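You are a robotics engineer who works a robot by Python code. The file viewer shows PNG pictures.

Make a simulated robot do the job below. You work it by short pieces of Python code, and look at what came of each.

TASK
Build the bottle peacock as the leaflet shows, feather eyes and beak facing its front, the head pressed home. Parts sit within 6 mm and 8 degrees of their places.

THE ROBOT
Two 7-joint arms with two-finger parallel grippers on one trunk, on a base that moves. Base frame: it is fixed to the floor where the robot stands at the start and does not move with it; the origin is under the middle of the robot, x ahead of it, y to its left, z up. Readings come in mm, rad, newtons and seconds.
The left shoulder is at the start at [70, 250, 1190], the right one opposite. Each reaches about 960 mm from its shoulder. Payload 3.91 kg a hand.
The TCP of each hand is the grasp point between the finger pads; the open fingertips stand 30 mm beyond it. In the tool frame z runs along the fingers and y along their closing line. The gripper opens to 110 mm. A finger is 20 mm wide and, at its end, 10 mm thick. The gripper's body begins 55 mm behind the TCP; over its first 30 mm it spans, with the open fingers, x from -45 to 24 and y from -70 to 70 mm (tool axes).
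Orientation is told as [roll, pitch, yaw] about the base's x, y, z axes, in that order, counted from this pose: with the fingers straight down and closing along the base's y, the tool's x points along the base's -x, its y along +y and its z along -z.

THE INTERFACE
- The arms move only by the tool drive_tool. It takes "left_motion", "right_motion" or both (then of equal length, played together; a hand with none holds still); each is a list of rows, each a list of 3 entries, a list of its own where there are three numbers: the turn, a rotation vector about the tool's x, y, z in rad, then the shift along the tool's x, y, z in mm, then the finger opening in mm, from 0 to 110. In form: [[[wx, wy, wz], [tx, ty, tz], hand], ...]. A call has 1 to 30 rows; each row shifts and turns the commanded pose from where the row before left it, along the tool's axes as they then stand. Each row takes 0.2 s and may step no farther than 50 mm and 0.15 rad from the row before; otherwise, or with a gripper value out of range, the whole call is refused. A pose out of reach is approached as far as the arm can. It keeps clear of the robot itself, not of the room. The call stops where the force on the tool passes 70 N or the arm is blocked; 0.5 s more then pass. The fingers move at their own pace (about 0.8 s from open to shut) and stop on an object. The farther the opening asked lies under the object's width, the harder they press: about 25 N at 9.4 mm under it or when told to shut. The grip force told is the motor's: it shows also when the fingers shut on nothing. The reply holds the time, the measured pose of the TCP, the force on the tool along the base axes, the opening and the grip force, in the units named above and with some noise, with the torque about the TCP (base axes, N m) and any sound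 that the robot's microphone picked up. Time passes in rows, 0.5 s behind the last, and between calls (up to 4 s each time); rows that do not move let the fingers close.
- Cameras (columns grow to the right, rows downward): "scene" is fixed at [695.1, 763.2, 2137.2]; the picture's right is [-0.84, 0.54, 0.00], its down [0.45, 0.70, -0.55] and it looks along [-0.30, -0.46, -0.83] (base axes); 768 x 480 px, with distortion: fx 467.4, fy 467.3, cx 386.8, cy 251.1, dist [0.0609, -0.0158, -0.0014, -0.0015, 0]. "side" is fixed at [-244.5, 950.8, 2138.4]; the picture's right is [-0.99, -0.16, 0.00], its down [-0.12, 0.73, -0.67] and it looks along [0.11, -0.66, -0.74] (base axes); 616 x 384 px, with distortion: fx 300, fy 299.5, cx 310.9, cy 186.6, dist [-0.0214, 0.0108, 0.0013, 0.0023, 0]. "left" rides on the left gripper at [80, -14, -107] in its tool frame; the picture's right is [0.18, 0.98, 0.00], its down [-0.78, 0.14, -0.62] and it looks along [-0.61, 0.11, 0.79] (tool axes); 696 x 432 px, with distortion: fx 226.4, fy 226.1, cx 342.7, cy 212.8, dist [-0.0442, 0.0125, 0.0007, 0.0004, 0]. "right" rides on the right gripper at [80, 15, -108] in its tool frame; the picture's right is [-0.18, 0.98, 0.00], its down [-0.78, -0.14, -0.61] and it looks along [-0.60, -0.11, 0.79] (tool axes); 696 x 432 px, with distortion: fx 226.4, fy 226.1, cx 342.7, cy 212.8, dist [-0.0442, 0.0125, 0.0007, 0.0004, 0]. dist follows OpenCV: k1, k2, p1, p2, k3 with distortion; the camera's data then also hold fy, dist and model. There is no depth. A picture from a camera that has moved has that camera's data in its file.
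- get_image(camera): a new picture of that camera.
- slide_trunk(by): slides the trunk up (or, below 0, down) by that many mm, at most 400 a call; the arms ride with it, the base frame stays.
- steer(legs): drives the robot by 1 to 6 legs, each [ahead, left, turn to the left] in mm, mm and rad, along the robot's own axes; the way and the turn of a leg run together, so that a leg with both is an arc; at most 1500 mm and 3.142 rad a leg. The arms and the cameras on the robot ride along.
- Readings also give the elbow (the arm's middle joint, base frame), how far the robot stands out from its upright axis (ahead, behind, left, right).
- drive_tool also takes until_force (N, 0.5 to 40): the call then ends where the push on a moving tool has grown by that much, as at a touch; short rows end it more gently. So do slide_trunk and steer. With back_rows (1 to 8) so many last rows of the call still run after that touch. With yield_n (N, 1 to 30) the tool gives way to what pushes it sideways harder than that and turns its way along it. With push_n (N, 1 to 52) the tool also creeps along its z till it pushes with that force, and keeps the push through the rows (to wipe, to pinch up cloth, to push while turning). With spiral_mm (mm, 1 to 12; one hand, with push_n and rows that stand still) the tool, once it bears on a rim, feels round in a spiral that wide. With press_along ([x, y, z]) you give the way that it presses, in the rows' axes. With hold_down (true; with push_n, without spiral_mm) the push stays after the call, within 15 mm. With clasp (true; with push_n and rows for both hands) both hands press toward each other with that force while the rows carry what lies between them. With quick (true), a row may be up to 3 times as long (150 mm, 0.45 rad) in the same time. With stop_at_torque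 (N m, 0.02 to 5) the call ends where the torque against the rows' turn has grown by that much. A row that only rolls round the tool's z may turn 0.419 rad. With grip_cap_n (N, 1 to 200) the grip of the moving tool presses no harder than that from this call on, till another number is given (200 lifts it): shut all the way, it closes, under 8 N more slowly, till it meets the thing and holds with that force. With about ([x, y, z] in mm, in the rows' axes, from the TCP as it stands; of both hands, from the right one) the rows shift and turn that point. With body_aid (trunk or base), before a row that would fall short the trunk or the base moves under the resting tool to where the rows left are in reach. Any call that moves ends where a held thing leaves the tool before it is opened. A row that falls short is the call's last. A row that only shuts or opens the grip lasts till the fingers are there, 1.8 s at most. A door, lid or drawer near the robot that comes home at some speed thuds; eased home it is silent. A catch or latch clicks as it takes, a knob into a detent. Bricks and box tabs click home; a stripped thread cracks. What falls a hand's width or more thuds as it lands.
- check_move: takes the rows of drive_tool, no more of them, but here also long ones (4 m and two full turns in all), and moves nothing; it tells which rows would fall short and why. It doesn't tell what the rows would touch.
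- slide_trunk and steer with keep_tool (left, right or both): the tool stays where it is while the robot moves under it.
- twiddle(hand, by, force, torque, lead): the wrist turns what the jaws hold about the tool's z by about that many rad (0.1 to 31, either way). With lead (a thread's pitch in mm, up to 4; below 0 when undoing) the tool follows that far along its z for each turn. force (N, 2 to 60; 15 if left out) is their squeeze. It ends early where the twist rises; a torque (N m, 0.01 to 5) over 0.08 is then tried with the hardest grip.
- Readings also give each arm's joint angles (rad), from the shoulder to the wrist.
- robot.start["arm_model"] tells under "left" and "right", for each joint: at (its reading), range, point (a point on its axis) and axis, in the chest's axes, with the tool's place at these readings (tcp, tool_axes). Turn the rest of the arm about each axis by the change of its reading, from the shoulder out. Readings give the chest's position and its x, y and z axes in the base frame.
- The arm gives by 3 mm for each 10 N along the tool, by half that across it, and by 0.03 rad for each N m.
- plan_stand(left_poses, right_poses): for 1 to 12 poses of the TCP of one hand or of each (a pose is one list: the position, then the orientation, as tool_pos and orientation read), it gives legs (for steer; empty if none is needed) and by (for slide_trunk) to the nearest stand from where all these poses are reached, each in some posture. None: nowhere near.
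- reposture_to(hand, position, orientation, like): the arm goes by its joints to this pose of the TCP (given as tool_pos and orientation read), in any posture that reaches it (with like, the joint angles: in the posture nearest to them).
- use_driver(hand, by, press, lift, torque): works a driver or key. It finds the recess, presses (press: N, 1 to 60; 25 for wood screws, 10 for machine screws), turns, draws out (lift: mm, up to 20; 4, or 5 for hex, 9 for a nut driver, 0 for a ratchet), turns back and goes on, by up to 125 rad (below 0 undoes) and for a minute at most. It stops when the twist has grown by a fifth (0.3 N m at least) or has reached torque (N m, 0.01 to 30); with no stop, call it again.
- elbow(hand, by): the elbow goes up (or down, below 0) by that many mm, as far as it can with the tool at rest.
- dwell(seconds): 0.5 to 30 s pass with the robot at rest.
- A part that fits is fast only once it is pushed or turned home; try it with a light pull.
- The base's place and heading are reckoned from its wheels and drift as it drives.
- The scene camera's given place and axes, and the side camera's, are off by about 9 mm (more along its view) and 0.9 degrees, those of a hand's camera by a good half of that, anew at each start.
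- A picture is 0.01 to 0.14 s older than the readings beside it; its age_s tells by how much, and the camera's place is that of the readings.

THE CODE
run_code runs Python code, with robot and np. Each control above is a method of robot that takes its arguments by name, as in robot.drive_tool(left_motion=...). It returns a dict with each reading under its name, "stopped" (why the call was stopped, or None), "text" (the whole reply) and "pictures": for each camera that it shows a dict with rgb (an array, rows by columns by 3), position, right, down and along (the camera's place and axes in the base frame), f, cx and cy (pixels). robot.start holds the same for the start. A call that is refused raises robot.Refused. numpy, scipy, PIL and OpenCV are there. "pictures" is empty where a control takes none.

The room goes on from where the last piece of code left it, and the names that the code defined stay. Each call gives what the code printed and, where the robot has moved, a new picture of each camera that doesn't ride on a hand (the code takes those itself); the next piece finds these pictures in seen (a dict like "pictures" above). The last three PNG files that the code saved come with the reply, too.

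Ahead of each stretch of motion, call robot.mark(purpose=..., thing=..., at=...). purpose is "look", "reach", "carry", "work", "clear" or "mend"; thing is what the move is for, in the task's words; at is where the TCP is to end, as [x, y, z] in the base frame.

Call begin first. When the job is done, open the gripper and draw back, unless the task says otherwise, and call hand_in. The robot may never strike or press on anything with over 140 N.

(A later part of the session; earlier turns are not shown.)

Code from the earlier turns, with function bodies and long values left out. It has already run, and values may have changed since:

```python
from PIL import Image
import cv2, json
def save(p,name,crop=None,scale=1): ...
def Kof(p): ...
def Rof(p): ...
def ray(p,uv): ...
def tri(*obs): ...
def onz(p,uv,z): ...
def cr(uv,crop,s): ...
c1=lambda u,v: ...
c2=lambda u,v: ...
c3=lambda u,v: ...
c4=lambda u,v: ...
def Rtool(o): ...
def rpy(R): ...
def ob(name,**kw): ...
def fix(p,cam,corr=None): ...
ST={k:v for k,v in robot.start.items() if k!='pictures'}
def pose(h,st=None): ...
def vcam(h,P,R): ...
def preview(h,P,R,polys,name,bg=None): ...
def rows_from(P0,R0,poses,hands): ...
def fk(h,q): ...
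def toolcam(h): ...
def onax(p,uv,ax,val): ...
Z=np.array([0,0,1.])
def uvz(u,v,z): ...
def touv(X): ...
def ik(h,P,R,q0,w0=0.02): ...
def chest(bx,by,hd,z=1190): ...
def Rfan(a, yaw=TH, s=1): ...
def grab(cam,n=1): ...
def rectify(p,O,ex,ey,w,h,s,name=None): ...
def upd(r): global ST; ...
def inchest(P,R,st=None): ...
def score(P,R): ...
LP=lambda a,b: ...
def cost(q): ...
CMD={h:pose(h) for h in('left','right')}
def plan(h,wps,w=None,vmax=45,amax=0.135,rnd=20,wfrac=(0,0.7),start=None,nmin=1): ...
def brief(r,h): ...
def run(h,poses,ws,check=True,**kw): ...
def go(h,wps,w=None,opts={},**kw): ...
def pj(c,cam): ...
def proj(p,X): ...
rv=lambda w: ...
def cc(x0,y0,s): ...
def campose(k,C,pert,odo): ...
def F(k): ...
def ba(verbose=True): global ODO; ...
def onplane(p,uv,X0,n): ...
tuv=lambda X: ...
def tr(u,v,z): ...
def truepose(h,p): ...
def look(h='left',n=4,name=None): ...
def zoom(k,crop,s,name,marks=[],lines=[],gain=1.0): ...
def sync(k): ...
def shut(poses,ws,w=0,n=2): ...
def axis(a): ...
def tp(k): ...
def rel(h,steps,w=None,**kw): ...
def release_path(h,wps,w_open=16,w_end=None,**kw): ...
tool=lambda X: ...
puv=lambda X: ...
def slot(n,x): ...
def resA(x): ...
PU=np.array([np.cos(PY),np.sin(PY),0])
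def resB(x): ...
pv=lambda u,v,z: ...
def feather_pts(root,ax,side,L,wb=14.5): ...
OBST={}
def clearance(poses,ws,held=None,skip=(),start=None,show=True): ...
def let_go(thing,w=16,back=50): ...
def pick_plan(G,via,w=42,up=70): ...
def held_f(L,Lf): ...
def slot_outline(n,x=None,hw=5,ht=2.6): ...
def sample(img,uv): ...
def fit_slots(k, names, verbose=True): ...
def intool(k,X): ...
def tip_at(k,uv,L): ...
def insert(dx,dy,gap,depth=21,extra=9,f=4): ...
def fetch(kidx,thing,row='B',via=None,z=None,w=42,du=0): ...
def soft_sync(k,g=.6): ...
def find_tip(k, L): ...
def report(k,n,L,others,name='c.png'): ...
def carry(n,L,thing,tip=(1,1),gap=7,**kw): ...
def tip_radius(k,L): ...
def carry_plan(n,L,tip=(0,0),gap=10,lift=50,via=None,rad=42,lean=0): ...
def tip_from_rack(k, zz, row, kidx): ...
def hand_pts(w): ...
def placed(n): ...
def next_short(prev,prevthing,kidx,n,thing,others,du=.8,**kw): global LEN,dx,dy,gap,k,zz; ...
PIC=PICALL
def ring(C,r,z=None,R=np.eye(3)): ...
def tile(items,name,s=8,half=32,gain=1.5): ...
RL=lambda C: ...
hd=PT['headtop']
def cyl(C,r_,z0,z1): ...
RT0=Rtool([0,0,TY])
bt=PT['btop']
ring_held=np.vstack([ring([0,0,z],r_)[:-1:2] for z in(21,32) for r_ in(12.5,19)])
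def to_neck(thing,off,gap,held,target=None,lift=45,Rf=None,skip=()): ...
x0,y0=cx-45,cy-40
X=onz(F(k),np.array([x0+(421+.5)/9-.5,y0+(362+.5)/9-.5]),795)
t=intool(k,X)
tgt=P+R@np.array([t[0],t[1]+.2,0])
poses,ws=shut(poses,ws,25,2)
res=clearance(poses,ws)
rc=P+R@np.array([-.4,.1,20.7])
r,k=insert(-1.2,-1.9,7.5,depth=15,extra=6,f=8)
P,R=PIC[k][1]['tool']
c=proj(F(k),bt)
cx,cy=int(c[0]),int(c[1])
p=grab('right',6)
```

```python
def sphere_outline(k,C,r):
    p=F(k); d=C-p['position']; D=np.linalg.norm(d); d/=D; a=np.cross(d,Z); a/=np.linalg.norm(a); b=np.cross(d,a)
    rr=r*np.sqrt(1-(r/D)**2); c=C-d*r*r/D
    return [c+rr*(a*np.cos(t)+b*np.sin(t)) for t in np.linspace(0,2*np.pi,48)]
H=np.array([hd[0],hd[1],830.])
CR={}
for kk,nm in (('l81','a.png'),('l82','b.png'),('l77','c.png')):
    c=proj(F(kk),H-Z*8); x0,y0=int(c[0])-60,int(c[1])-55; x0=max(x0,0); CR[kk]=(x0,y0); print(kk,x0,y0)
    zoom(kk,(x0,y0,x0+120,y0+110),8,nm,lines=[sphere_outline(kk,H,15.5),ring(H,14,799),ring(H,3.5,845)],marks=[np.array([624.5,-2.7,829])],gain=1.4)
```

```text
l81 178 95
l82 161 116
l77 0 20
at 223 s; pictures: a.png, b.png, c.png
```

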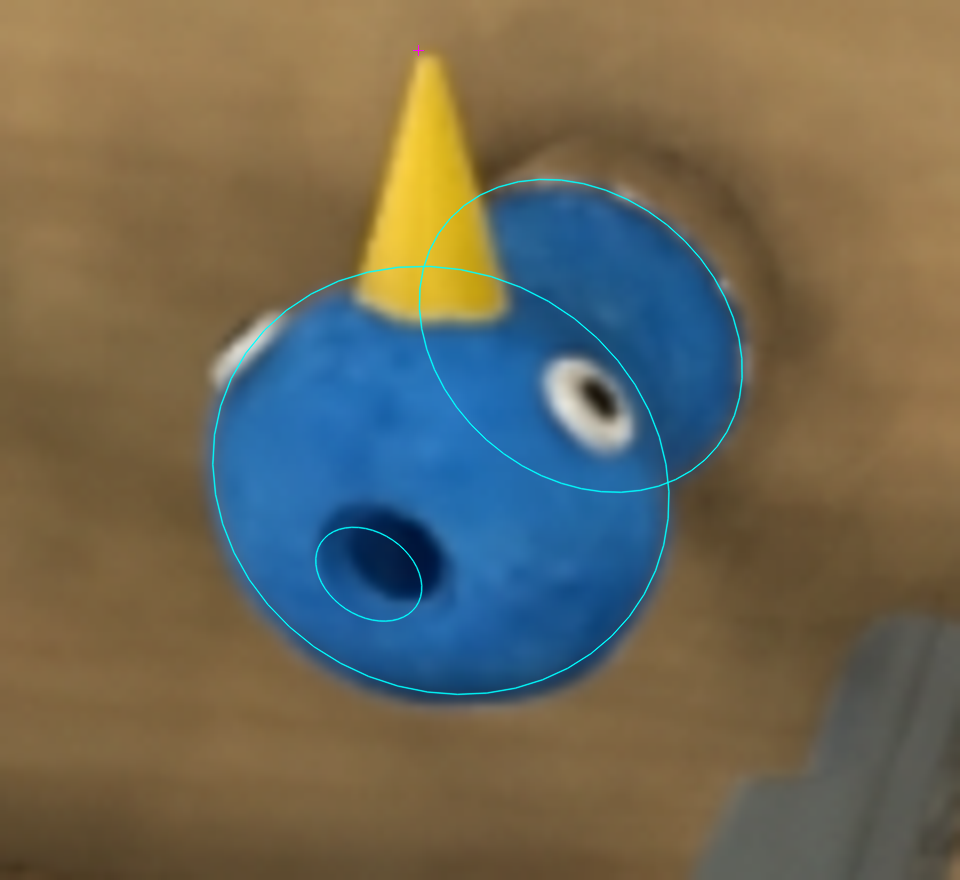

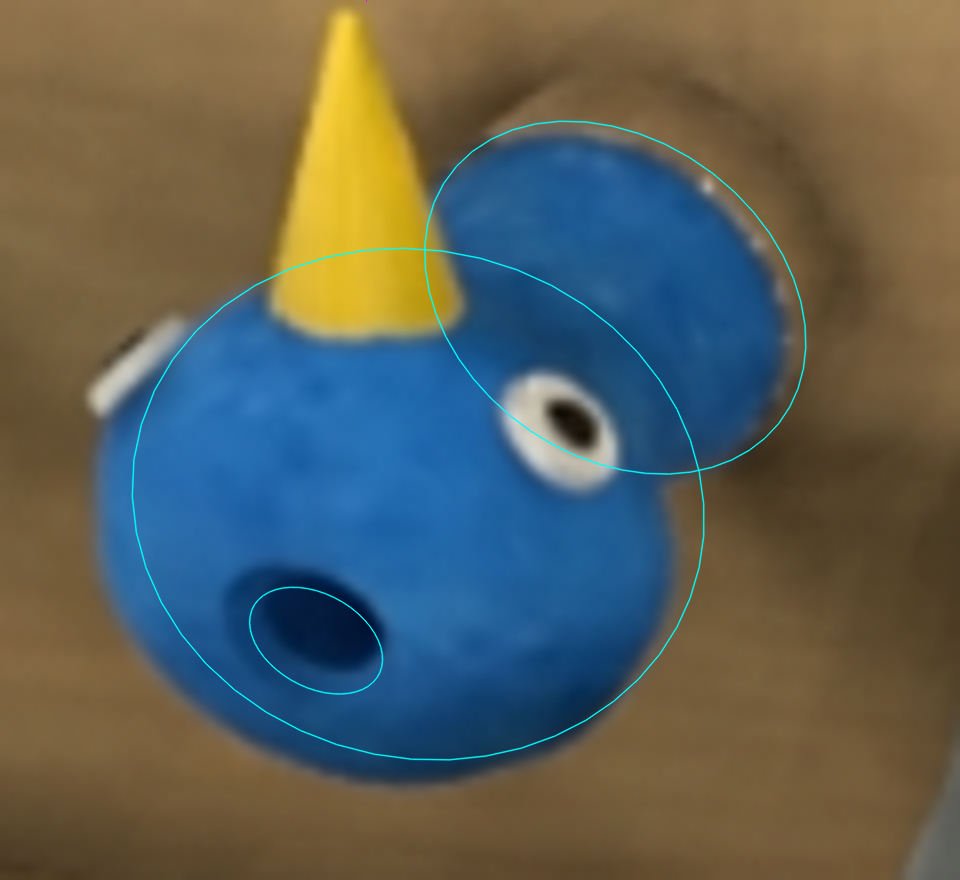

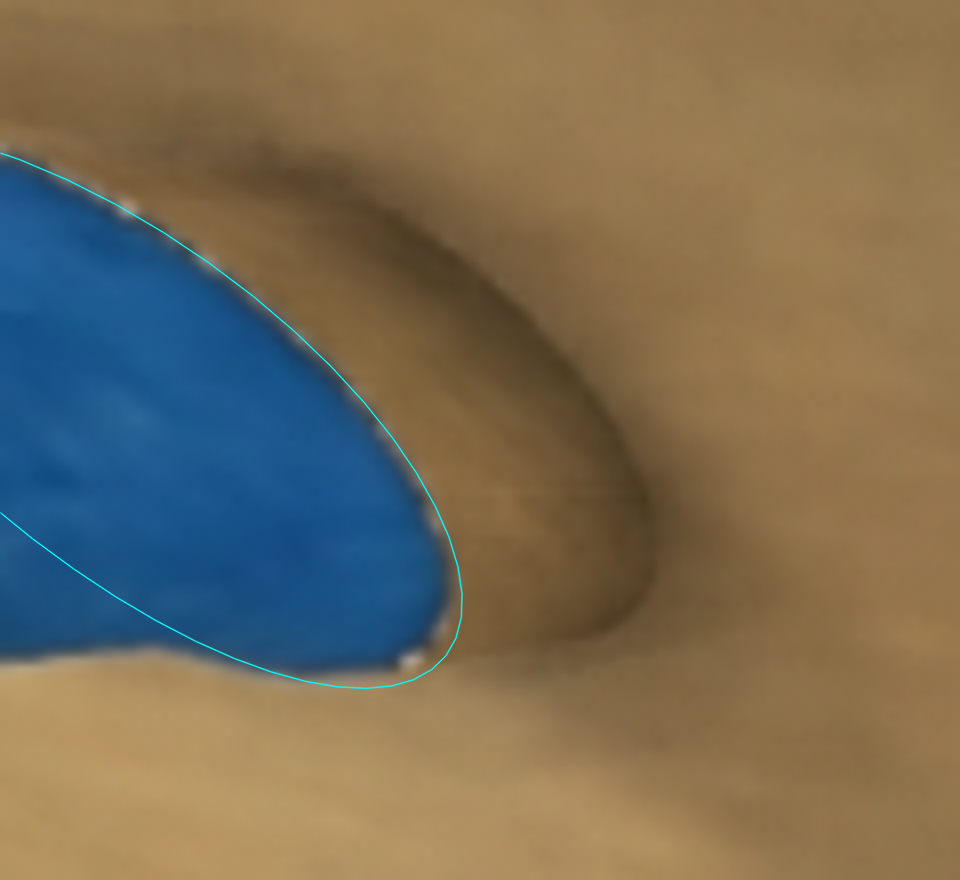

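```python
def px(kk,x,y,s=8):
    x0,y0=CR[kk]; return np.array([x0+(x+.5)/s-.5,y0+(y+.5)/s-.5])
def onsph(kk,uv,C,r):
    p=F(kk); A=p['position']; B=onz(p,uv,800); d=(B-A)/np.linalg.norm(B-A); m=A-C; b=m@d; t=-b-np.sqrt(b*b-m@m+r*r); return A+t*d
H81=H+np.array([.3,0,0])
for nm,xy in (('pupil',(598,398)),('eye c',(590,403)),('eye back',(612,453)),('eye side',(634,425)),('hole',(386,563)),('beak base',(432,322))):
    for rr in (15.7,17):
        X=onsph('l81',px('l81',*xy),H81,rr); print(nm,rr,(X-H81).round(1))
print('tip',onz(F('l81'),px('l81',429,55),829)-H81, onz(F('l81'),px('l81',429,55),827)-H81)
C=np.array([658.5,-76,833.8])
for kk,nm in (('l81','a.png'),('l82','b.png')):
    c=proj(F(kk),C-Z*22); x0,y0=max(int(c[0])-75,0),int(c[1])-40; CR[kk]=(x0,y0); print(kk,x0,y0)
    zoom(kk,(x0,y0,x0+140,y0+80),8,nm,lines=[ring(C,13,833.8),[C-Z*50,C]],marks=[np.array([C[0],C[1],z]) for z in (784,794,804,814,824)],gain=1.5)
```

```text
pupil 15.7 [-10.6  11.4   2.1]
pupil 17 [-11.5  11.9   4. ]
eye c 15.7 [-10.6  11.1   3.2]
eye c 17 [-11.4  11.7   4.9]
eye back 15.7 [-7.7 13.   4.2]
eye back 17 [-8.5 13.5  5.9]
eye side 15.7 [-8.2 13.4  0.1]
eye side 17 [-9.3 14.   2.4]
hole 15.7 [-1.8  1.5 15.5]
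hole 17 [-2.5  2.  16.7]
beak base 15.7 [-14.8   1.1   5. ]
beak base 17 [-15.6   1.7   6.6]
tip [-30.496  -0.728  -1.   ] [-29.915  -1.5    -3.   ]
l81 49 84
l82 10 100
at 223 s; pictures: a.png, b.png
```

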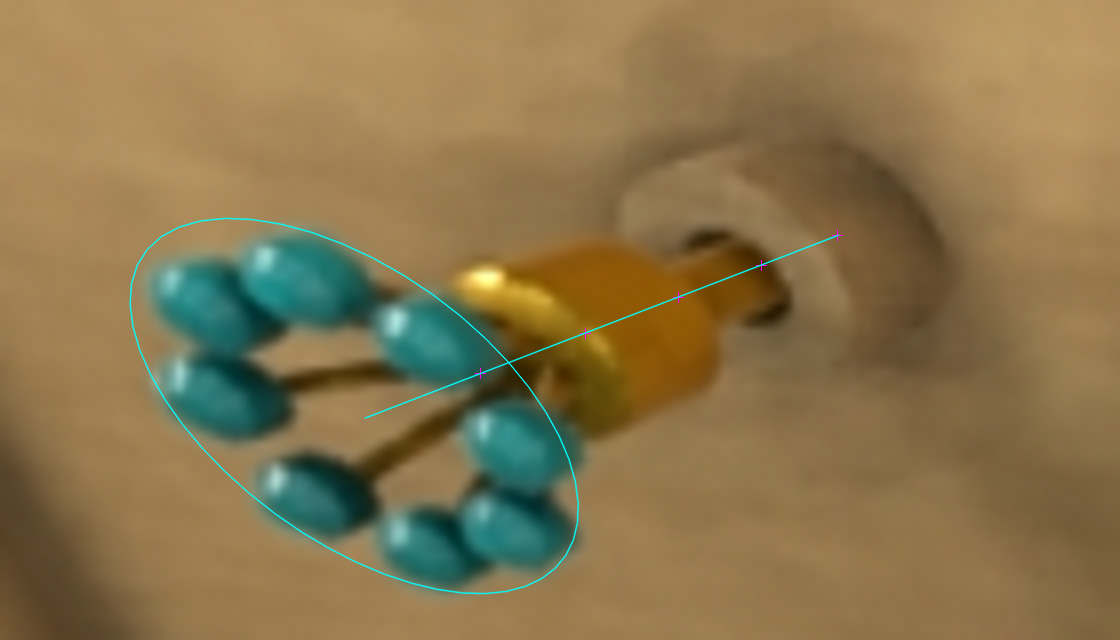

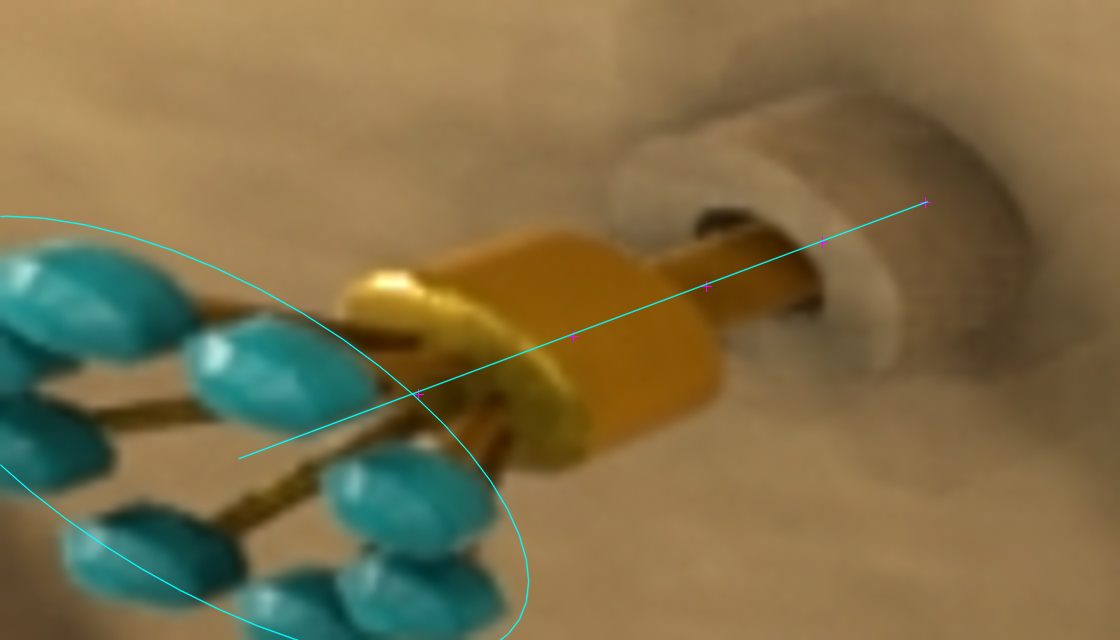

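```python
r=let_go('second gold ring',50,32)
P0,R0=CMD['left']
g=np.array([655.,-1.3,843.]); hov=g+Z*34
M=(P0+hov)/2; M[2]=965
poses,ws=plan('left',[(P0-PU*45+Z*6,R0),(M,RT0),(hov+Z*32,RT0),(hov,RT0)],w=50,rnd=25)
res=clearance(poses,ws); assert all(v[0]>5 for v in res.values())
robot.mark(purpose='reach',thing='head',at=g.round().tolist())
r=run('left',poses,ws); k=look(n=6)
c=proj(F(k),H); x0,y0=int(c[0])-55,int(c[1])-70; CR[k]=(x0,y0); print(intool(k,H))
zoom(k,(x0,y0,x0+110,y0+110),8,'a.png',lines=[sphere_outline(k,H,15.5),ring(H,14,799),ring(H,4,844)],marks=[np.array([624.5,-2.7,829])],gain=1.4)
save(PIC[k][1],'b.png',(100,20,460,260),2.6)
p=grab('right',6); save(p,'c.png',(490,0,640,135),6)
```

```text
left t 224.5 stop: None pos [990.4 135.4 979.4] err [0.3 0.2 0.2] rot err [-0.001  0.002  0.009] F [0.1, 0.1, 0.5] T [0.01, -0.01, -0.02] w 49.6 grip 0.1 q [ 1.23  1.49 -1.6   1.6  -1.61  1.2  -2.24]
    ["left joints allow a turn about the tool's z of: [0.698, -5.236]"]
clear {('hand', 'head'): (10.4, 10)}
left t 227.1 stop: None pos [655.3  -2.2 876.2] err [ 0.3 -0.9 -0.8] rot err [0.007 0.002 0.008] F [-0.4, -0.2, -0.8] T [0.01, 0.01, -0.01] w 49.6 grip 0.0 q [ 0.92  1.25 -1.81  2.33 -2.36  1.15 -1.13]
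    ["left joints allow a turn about the tool's z of: [1.92, -4.189]"]
l85 cam-derived TCP [654.6  -2.  877.2] - cmd [-0.4 -0.7  0.2] rot [0.008 0.002 0.009] - reading [-0.7  0.2  1. ]
[-0.313  0.395 47.233]
at 227 s; pictures: scene, side, a.png, b.png, c.png
```

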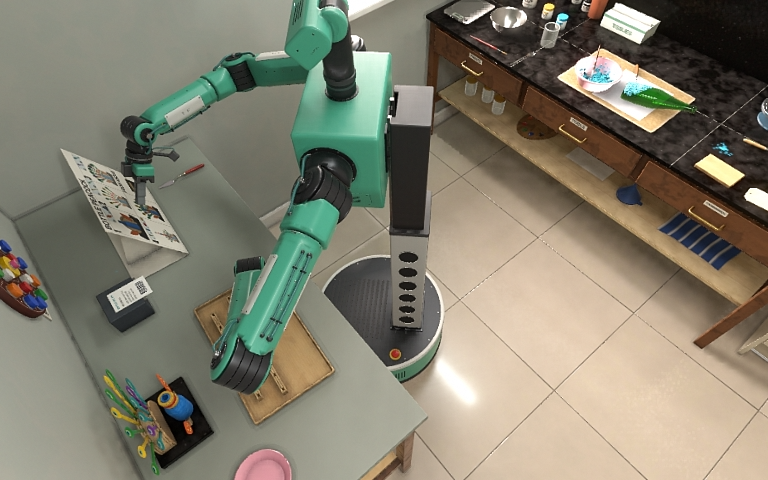

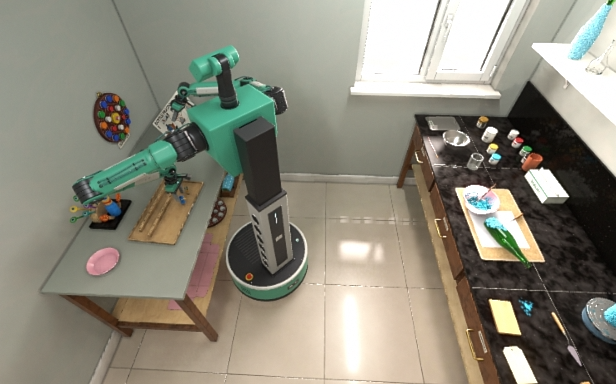

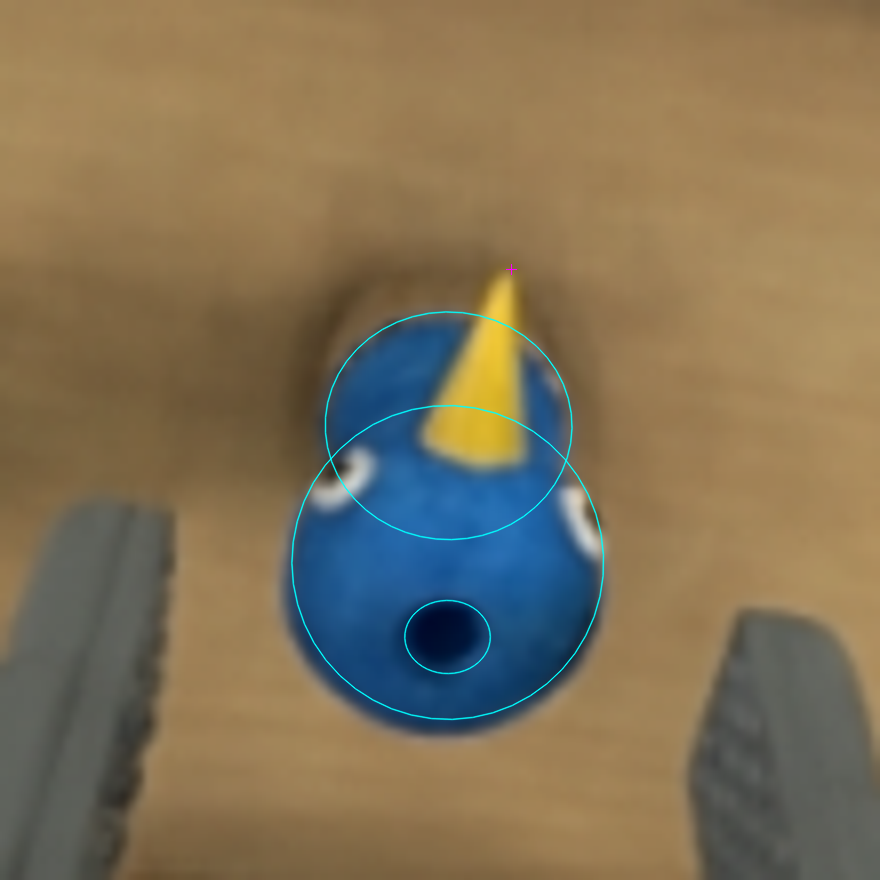

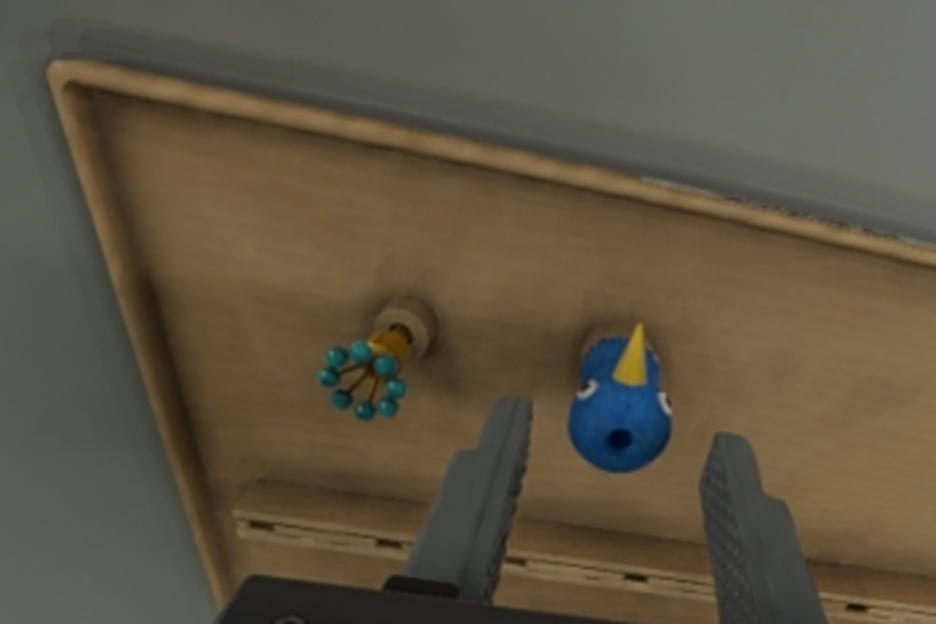

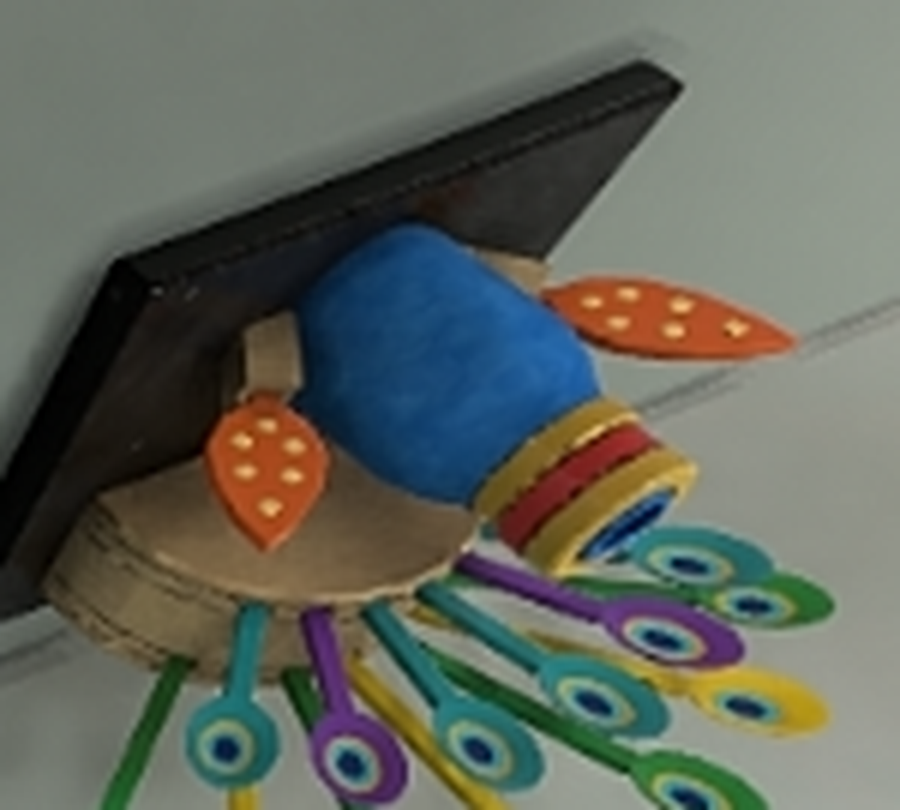

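```python
soft_sync(k,.8)
P,R=CMD['left']
tgt=P+R@np.array([-1.0,.35,0]); tgt[2]=843
poses,ws=plan('left',[(tgt,RT0)],w=50,vmax=18); poses,ws=shut(poses,ws,15,2)
r=run('left',poses,ws); k=look(n=6)
P,R=PIC[k][1]['tool']; Hc=P+R@np.array([0,.1,P[2]-830]); print(Hc)
c=proj(F(k),Hc); x0,y0=int(c[0])-55,int(c[1])-75; CR[k]=(x0,y0)
zoom(k,(x0,y0,x0+110,y0+110),8,'a.png',lines=[sphere_outline(k,Hc,16),ring(Hc,14,799),ring(Hc,4,844)],marks=[Hc+R@np.array([31,0,1])],gain=1.4)
save(PIC[k][1],'b.png',(100,20,460,260),2.6)
```

```text
left t 229.0 stop: None pos [656.4  -2.  842.7] err [ 0.4 -0.5 -0.3] rot err [ 0.001  0.    -0.003] F [0.1, 0.1, -0.5] T [0.01, 0.0, 0.0] w 31.1 grip 25.2 q [ 0.87  1.21 -1.83  2.26 -2.42  1.1  -1.13]
    ["left joints allow a turn about the tool's z of: [2.094, -4.363]"]
l86 cam-derived TCP [656.2  -2.1 844.5] - cmd [ 0.3 -0.5  1.5] rot [ 0.001 -0.002 -0.001] - reading [-0.2 -0.1  1.8]
[656.258  -1.962 830.   ]
at 229 s; pictures: scene, side, a.png, b.png
```

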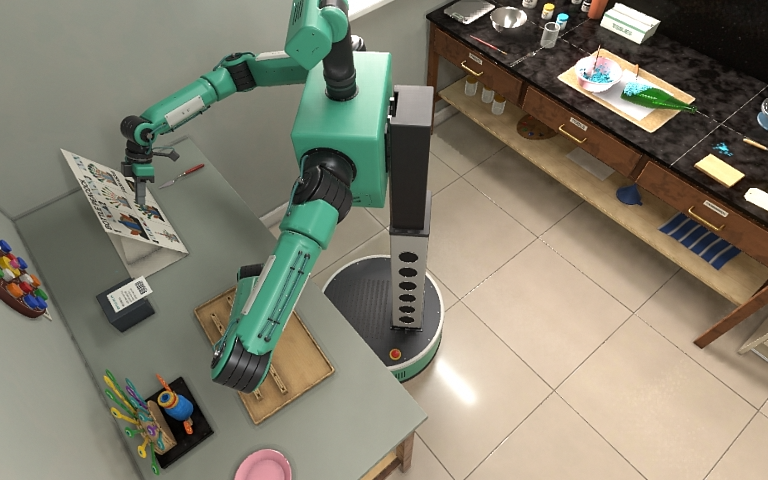

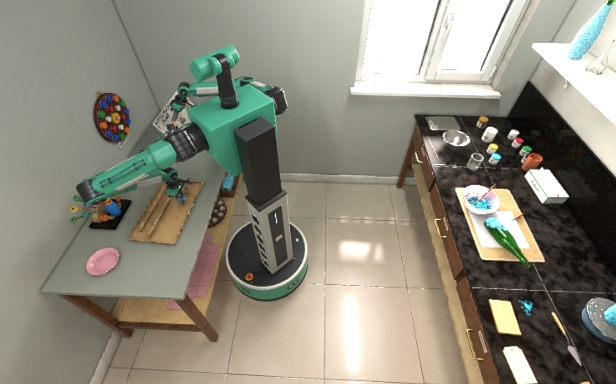

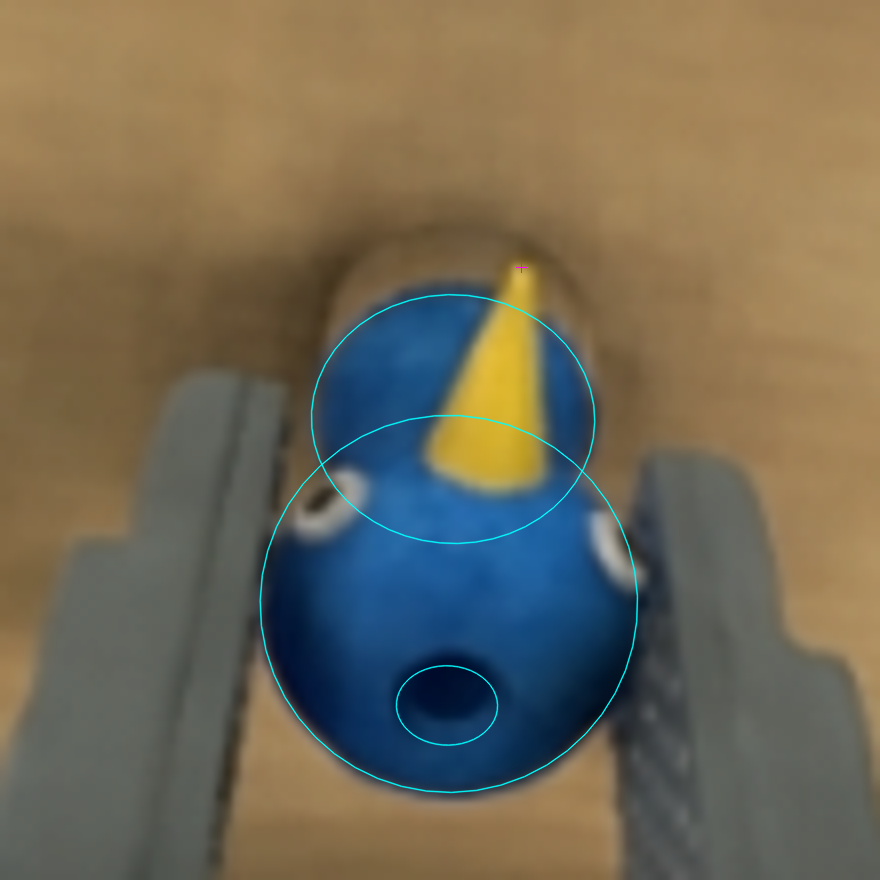

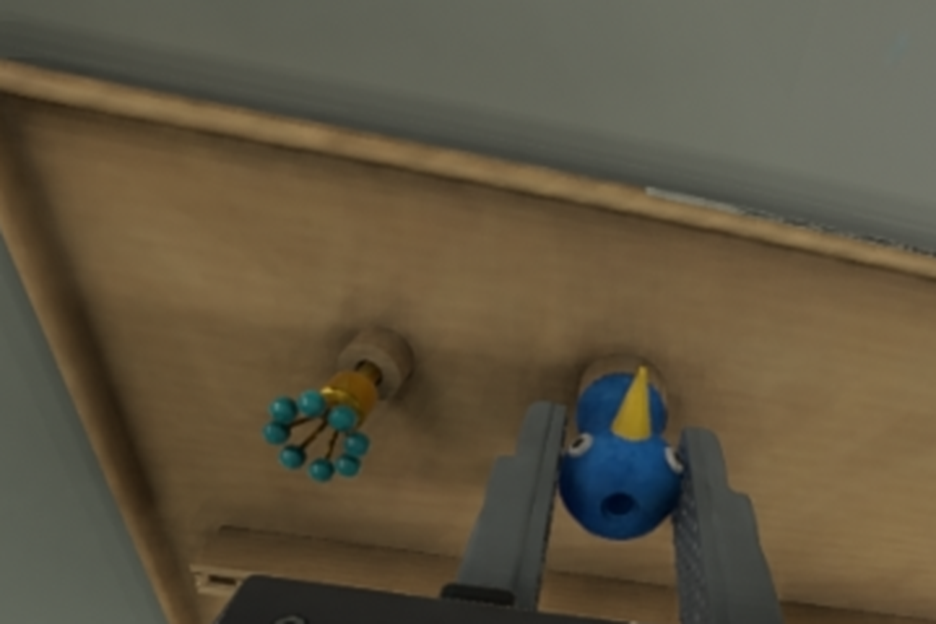

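```python
from scipy.optimize import least_squares
def blue_edge(kk,crop,s=8):
    im=np.array(Image.fromarray(PIC[kk][1]['rgb'].astype(np.uint8)).crop(crop).resize(((crop[2]-crop[0])*s,(crop[3]-crop[1])*s),Image.BICUBIC)).astype(float)
    b=(im[...,2]-im[...,0])/(im.sum(2)+20)
    m=(b>0.08).astype(np.uint8)
    cs,_=cv2.findContours(m,cv2.RETR_EXTERNAL,cv2.CHAIN_APPROX_NONE); c=max(cs,key=len)[:,0].astype(float)
    return c,im
def topx(c,crop,s=8): return (c+.5)/s-.5+np.array(crop[:2])
def rays(kk,uv):
    p=F(kk); A=p['position']; D=np.array([onz(p,u,700)-A for u in uv]); return A,D/np.linalg.norm(D,axis=1)[:,None]
E={}
for kk,sel_b,sel_c in (('l85',lambda c:(c[:,1]>575),lambda c:(c[:,1]<410)&((c[:,0]<455)|(c[:,0]>545))),('l86',lambda c:(c[:,1]>715)|((c[:,1]>660)&(c[:,0]<400)),lambda c:(c[:,1]<410)&((c[:,0]<470)|(c[:,0]>555)))):
    x0,y0=CR[kk]; crop=(x0,y0,x0+110,y0+110); c,im=blue_edge(kk,crop)
    cb=c[sel_b(c)][::6]; cc_=c[sel_c(c)][::4]; E[kk]=(rays(kk,topx(cb,crop)),rays(kk,topx(cc_,crop)))
    im=np.clip(im*1.4,0,255).astype(np.uint8).copy()
    for q in cb: cv2.circle(im,tuple(int(v) for v in q),1,(255,0,0),-1)
    for q in cc_: cv2.circle(im,tuple(int(v) for v in q),1,(0,255,0),-1)
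    Image.fromarray(im).save('a.png' if kk=='l85' else 'b.png')
for kk in E:
    (A,Db),(A,Dc)=E[kk]
    fb=lambda x:np.linalg.norm(np.cross(np.array([x[0],x[1],830])-A,Db),axis=1)-x[2]
    sb=least_squares(fb,[655,-1,16]); 
    for zc in (799,802):
        Q=A+Dc*((zc-A[2])/Dc[:,2])[:,None]; sc=least_squares(lambda x:np.hypot(Q[:,0]-x[0],Q[:,1]-x[1])-x[2],[655,-1,14])
        print(kk,'ball',sb.x.round(2),np.std(sb.fun).round(2),'collar',zc,sc.x.round(2),np.std(sc.fun).round(2),'in tool',intool(kk,np.array([*sb.x[:2],830])).round(2),intool(kk,np.array([*sc.x[:2],zc])).round(2))
```

```text
l85 ball [656.22  -1.46  15.68] 0.08 collar 799 [662.09  -1.15  17.25] 2.73 in tool [-1.65  0.1  47.23] [-7.57 -0.17 78.22]
l85 ball [656.22  -1.46  15.68] 0.08 collar 802 [660.62  -1.47  16.98] 2.68 in tool [-1.65  0.1  47.23] [-6.07 -0.39 75.22]
l86 ball [657.33  -1.64  15.23] 0.12 collar 799 [661.85  -1.22  16.83] 3.31 in tool [-1.09  0.37 14.54] [-5.58  0.53 45.55]
l86 ball [657.33  -1.64  15.23] 0.12 collar 802 [660.09  -1.58  16.51] 3.25 in tool [-1.09  0.37 14.54] [-3.81  0.26 42.54]
at 229 s; pictures: a.png, b.png
```

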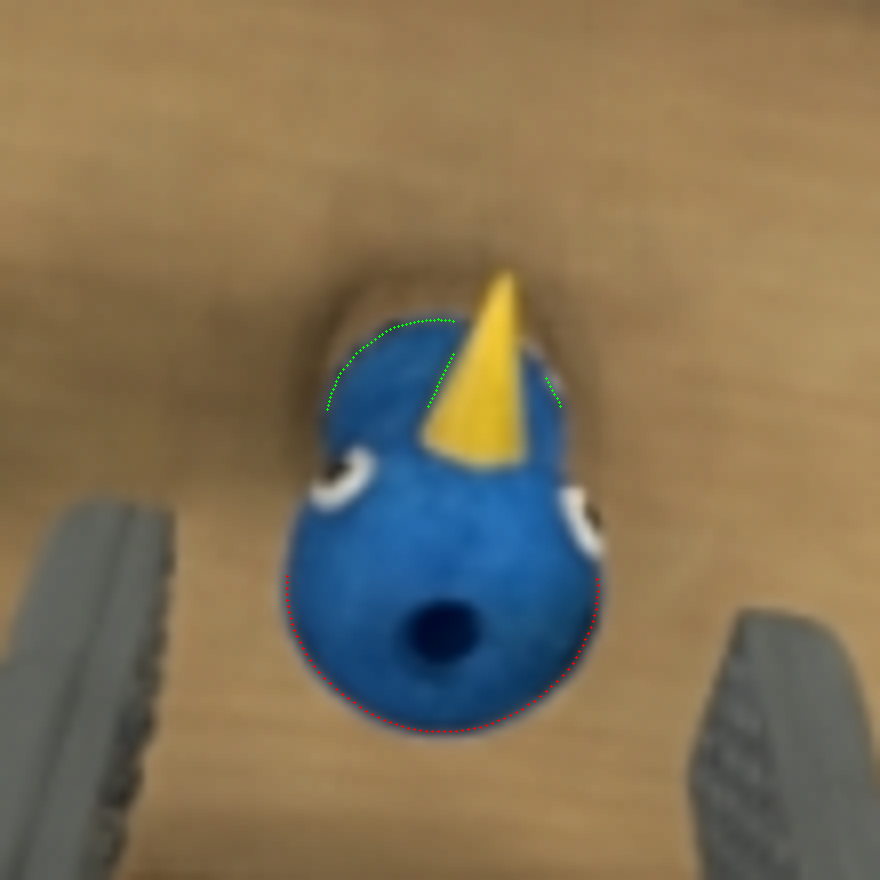

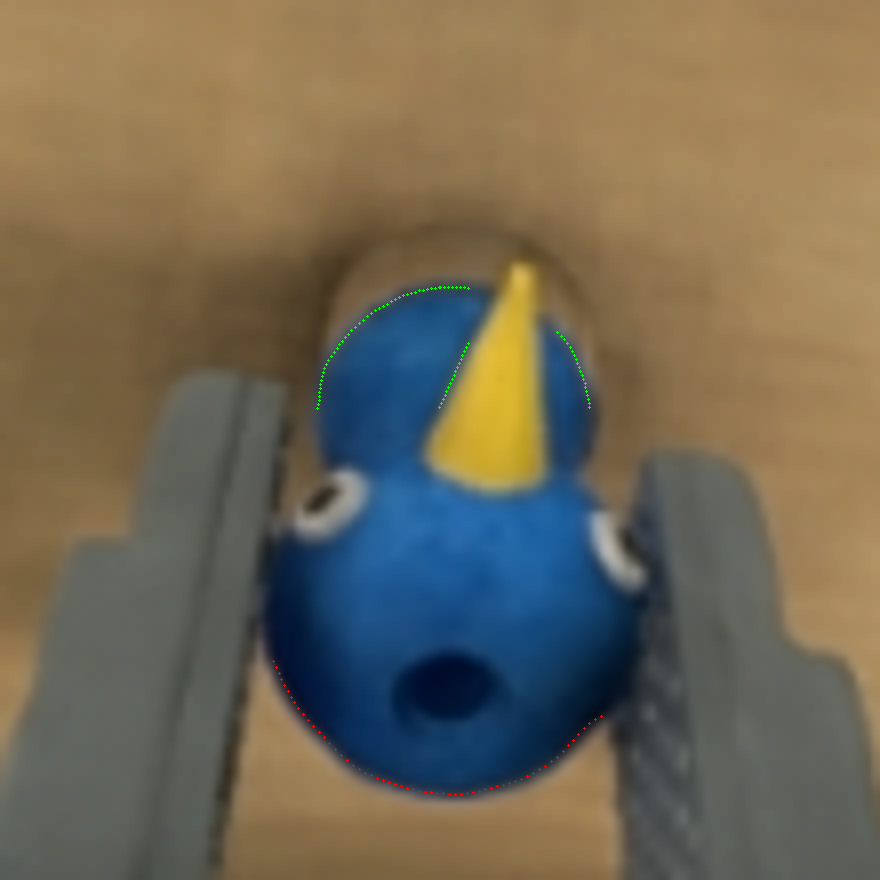

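```python
def fit_head(kk,crop,sel_b,sel_c,rb=15.6,rcol=13.6,dz=31,show=None):
    c,im=blue_edge(kk,crop); cb=c[sel_b(c)][::6]; cc_=c[sel_c(c)][::4]
    P,R=PIC[kk][1]['tool']; (A,Db),(_,Dc)=rays(kk,topx(cb,crop)),rays(kk,topx(cc_,crop)); A=R.T@(A-P); Db=Db@R; Dc=Dc@R
    sb=least_squares(lambda x:np.linalg.norm(np.cross(x-A,Db),axis=1)-rb,[0,0,14]); B=sb.x
    out=[]
    for zb in (B[2],):
        Q=A+Dc*((zb+dz-A[2])/Dc[:,2])[:,None]
        s1=least_squares(lambda x:np.hypot(Q[:,0]-x[0],Q[:,1]-x[1])-x[2],[0,0,14]); s2=least_squares(lambda x:np.hypot(Q[:,0]-x[0],Q[:,1]-x[1])-rcol,[0,0])
        print(kk,'ball',B.round(2),np.std(sb.fun).round(2),'collar free',s1.x.round(2),np.std(s1.fun).round(2),'fixed r',s2.x.round(2),np.std(s2.fun).round(2))
    return B
for kk,sel_b,sel_c in (('l85',lambda c:(c[:,1]>575),lambda c:(c[:,1]<430)&((c[:,0]<415)|(c[:,0]>548)|((c[:,1]<335)&(c[:,0]<455)))),('l86',lambda c:(c[:,1]>740)|((c[:,1]>660)&(c[:,0]<400)),lambda c:(c[:,1]<430)&((c[:,0]<420)|(c[:,0]>558)|((c[:,1]<310)&(c[:,0]<470))))):
    x0,y0=CR[kk]; fit_head(kk,(x0,y0,x0+110,y0+110),sel_b,sel_c)
# with a given ball height
for kk,zb,sel_b,sel_c in (('l85',46.8,lambda c:(c[:,1]>575),lambda c:(c[:,1]<430)&((c[:,0]<415)|(c[:,0]>548)|((c[:,1]<335)&(c[:,0]<455)))),('l86',13.3,lambda c:(c[:,1]>740)|((c[:,1]>660)&(c[:,0]<400)),lambda c:(c[:,1]<430)&((c[:,0]<420)|(c[:,0]>558)|((c[:,1]<310)&(c[:,0]<470))))):
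    x0,y0=CR[kk]; crop=(x0,y0,x0+110,y0+110); c,im=blue_edge(kk,crop); cb=c[sel_b(c)][::6]; cc_=c[sel_c(c)][::4]
    P,R=PIC[kk][1]['tool']; (A,Db),(_,Dc)=rays(kk,topx(cb,crop)),rays(kk,topx(cc_,crop)); A=R.T@(A-P); Db=Db@R; Dc=Dc@R
    sb=least_squares(lambda x:np.linalg.norm(np.cross(np.array([x[0],x[1],zb])-A,Db),axis=1)-15.6,[0,0])
    Q=A+Dc*((zb+31-A[2])/Dc[:,2])[:,None]; s2=least_squares(lambda x:np.hypot(Q[:,0]-x[0],Q[:,1]-x[1])-13.6,[0,0])
    hp={'l85':(443,637),'l86':(449,697)}[kk]; tp_={'l85':(508,273),'l86':(521,266)}[kk]
    Dh=rays(kk,[px(kk,*hp),px(kk,*tp_)])[1]@R
    print(kk,sb.x.round(2),np.std(sb.fun).round(2),s2.x.round(2),'hole',(A+Dh[0]*(zb-14-A[2])/Dh[0,2]).round(2),'tip',(A+Dh[1]*(zb+1-A[2])/Dh[1,2]).round(2))
```

```text
l85 ball [  74.39  -11.44 -120.44] 0.0 collar free [ 76.87 -12.16   1.61] 0.01 fixed r [ 64.36 -10.57] 0.49
l86 ball [-2.49  0.65 16.76] 0.11 collar free [ 0.08  0.1  13.55] 0.12 fixed r [0.02 0.11] 0.12
l85 [-1.48  0.08] 0.08 [-0.8  -0.31] hole [-0.11  0.09 32.8 ] tip [29.82  0.5  47.8 ]
l86 [0.56 0.31] 0.13 [ 1.53 -0.12] hole [ 1.82  0.   -0.7 ] tip [31.6  -0.04 14.3 ]
at 229 s; pictures: none, as the robot has not moved
```

```python
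soft_sync(k,.6)
th=np.linspace(0,2*np.pi,24,endpoint=False)
head_held=np.array([[1.2+r_*np.cos(t),r_*np.sin(t),z] for r_,z in ((16,13),(14,44),(8,52),(8,59.3)) for t in th]+[[32,0,14]])
OBST.pop('head')
k=to_neck('head',(1.2,.1,59.3),6,head_held,lift=50)
P,R=PIC[k][1]['tool']; print(intool(k,bt))
Hc=P+R@np.array([1.2,.1,13.3]); c=proj(F(k),Hc); x0,y0=int(c[0])-55,int(c[1])-85; CR[k]=(x0,y0)
zoom(k,(x0,y0,x0+110,y0+115),8,'a.png',gain=1.3)
zoom(k,(x0,y0,x0+110,y0+115),8,'b.png',lines=[sphere_outline(k,Hc-R[:,0]*.6,15.6),ring(Hc,13.6,Hc[2]-31),ring(bt,11,bt[2]),ring(bt,8,bt[2])],gain=1.3)
p=grab('right',8); PR1=p; save(p,'c.png',(540,30,650,135),8)
```

```text
clear {('held', 'bottle'): (7.2, 11)}
left t 231.9 stop: None pos [992.7 135.3 993.9] err [ 1.4 -0.4  0. ] rot err [-0.002  0.002 -0.002] F [-0.3, 0.1, 0.1] T [0.0, 0.02, 0.03] w 31.1 grip 24.9 q [ 1.16  1.5  -1.49  1.61 -1.61  1.24 -2.25]
    ["left joints allow a turn about the tool's z of: [0.698, -5.236]"]
l87 cam-derived TCP [990.8 136.6 994.4] - cmd [-0.4  0.9  0.5] rot [-0.002  0.001 -0.002] - reading [-1.9  1.3  0.5]
[ 0.792 -0.795 65.801]
at 232 s; pictures: scene, side, a.png, b.png, c.png
```

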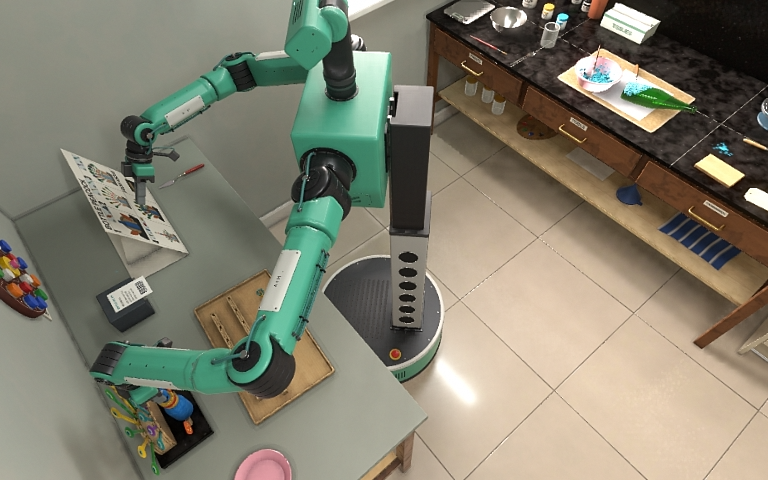

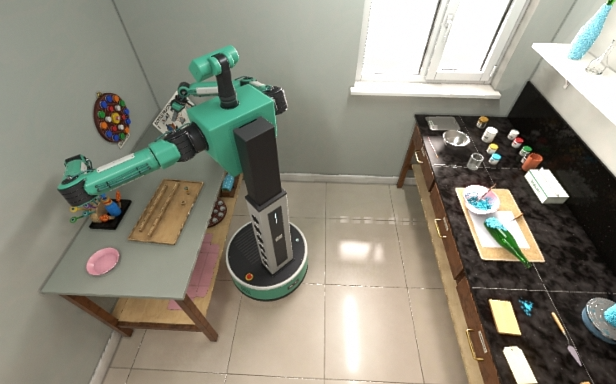

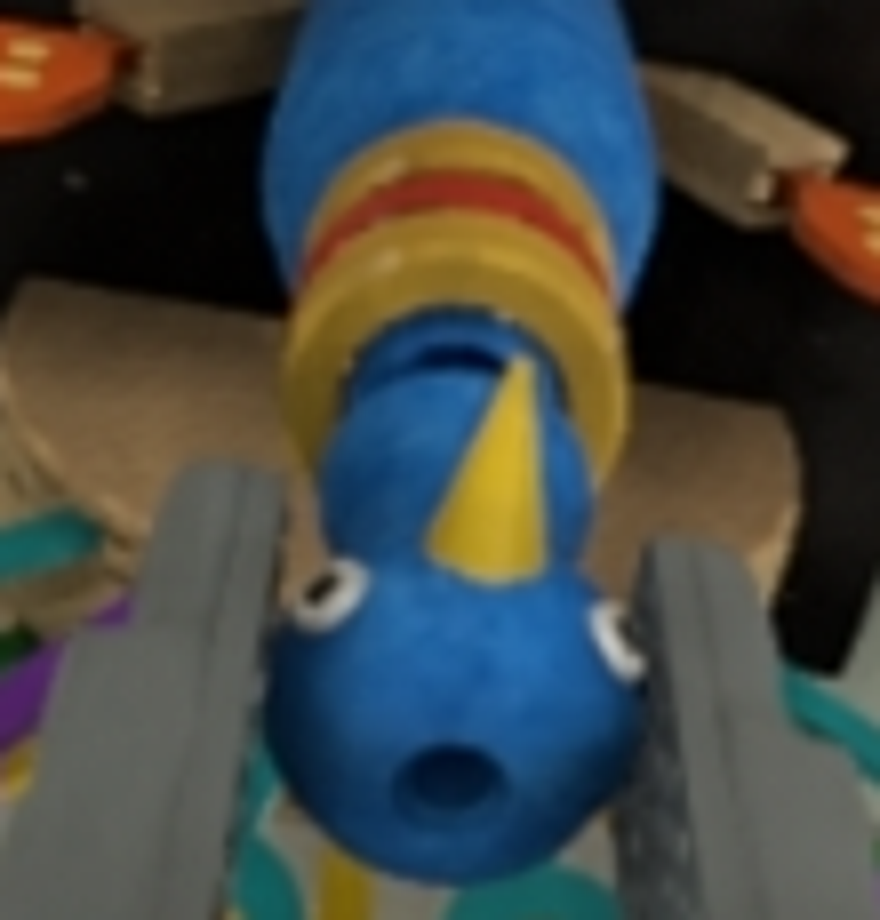

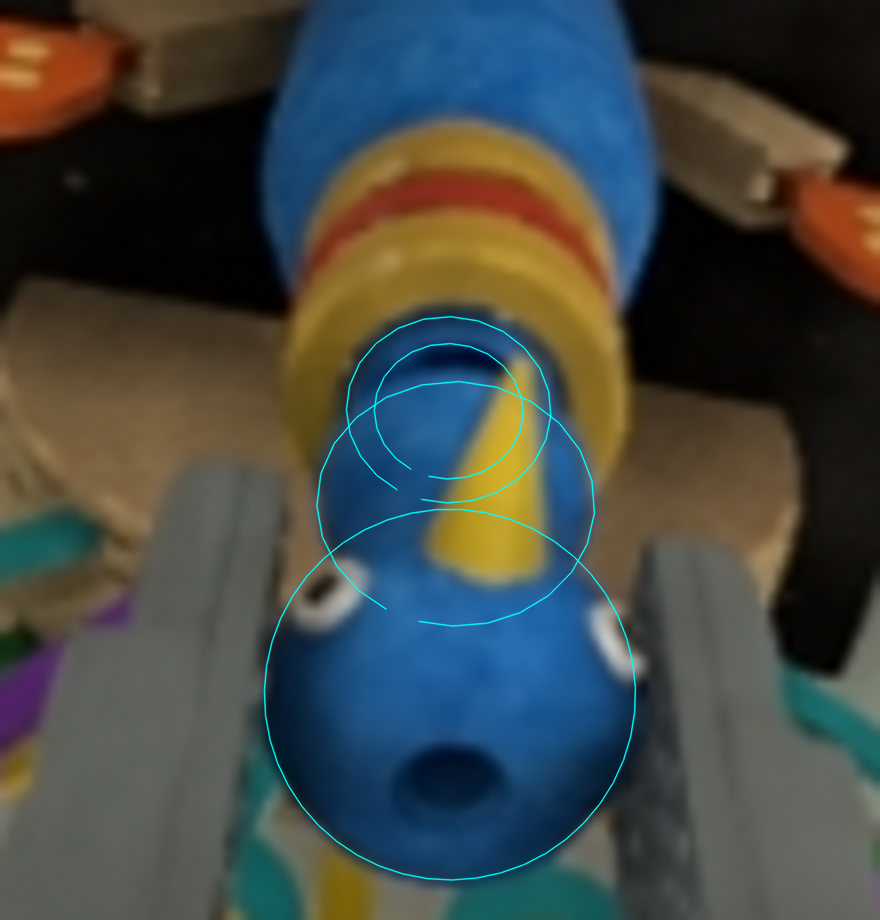

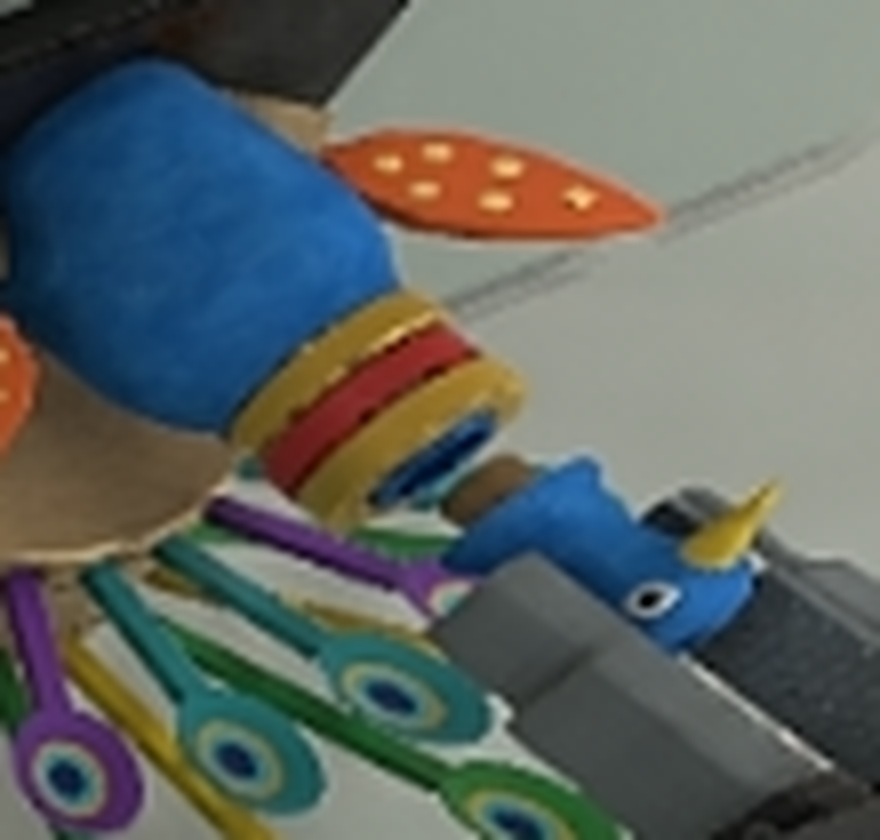

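```python
PIC['rS']=('right',PR1)
try: pr=F('rS')
except Exception as e: print('raw',e); pr=PR1
# bottle axis in this picture: shift overlay so that the neck's bore matches
crop=(570,60,640,120); s=13
im=np.array(Image.fromarray(np.clip(PR1['rgb']*1.2,0,255).astype(np.uint8)).crop(crop).resize((70*s,60*s),Image.BICUBIC))
bore=np.array([540+(434+.5)/8-.5,30+(459+.5)/8-.5]); d=bore-proj(pr,bt); print(d)
def dr(pts,col):
    q=(proj(pr,np.array(pts))+d-crop[:2]+.5)*s-.5; cv2.polylines(im,[np.round(q*16).astype(np.int32)],True,col,1,cv2.LINE_AA,4)
dr(ring(bt,11,bt[2]),(0,255,255)); dr(ring(bt,8,bt[2]),(0,255,255)); dr(ring(bt,19,bt[2]-2),(0,255,255)); dr(ring(bt,19,891),(0,255,255))
dr(ring(bt,7.5,bt[2]+9),(255,0,255)); dr(ring(bt,13.6,bt[2]+21.5),(255,0,255)); dr([bt-Z*60,bt+Z*70],(255,255,255))
Image.fromarray(im).save('a.png')
a=PIC['l86'][1]['rgb'][140:240,290:400].astype(float); b=PIC['l87'][1]['rgb'][140:240,290:400].astype(float)
Image.fromarray(np.clip(np.hstack([a,b])*1.4,0,255).astype(np.uint8)).resize((220*5,100*5),Image.BICUBIC).save('b.png')
```

```text
[-0.738 -0.413]
at 232 s; pictures: a.png, b.png
```

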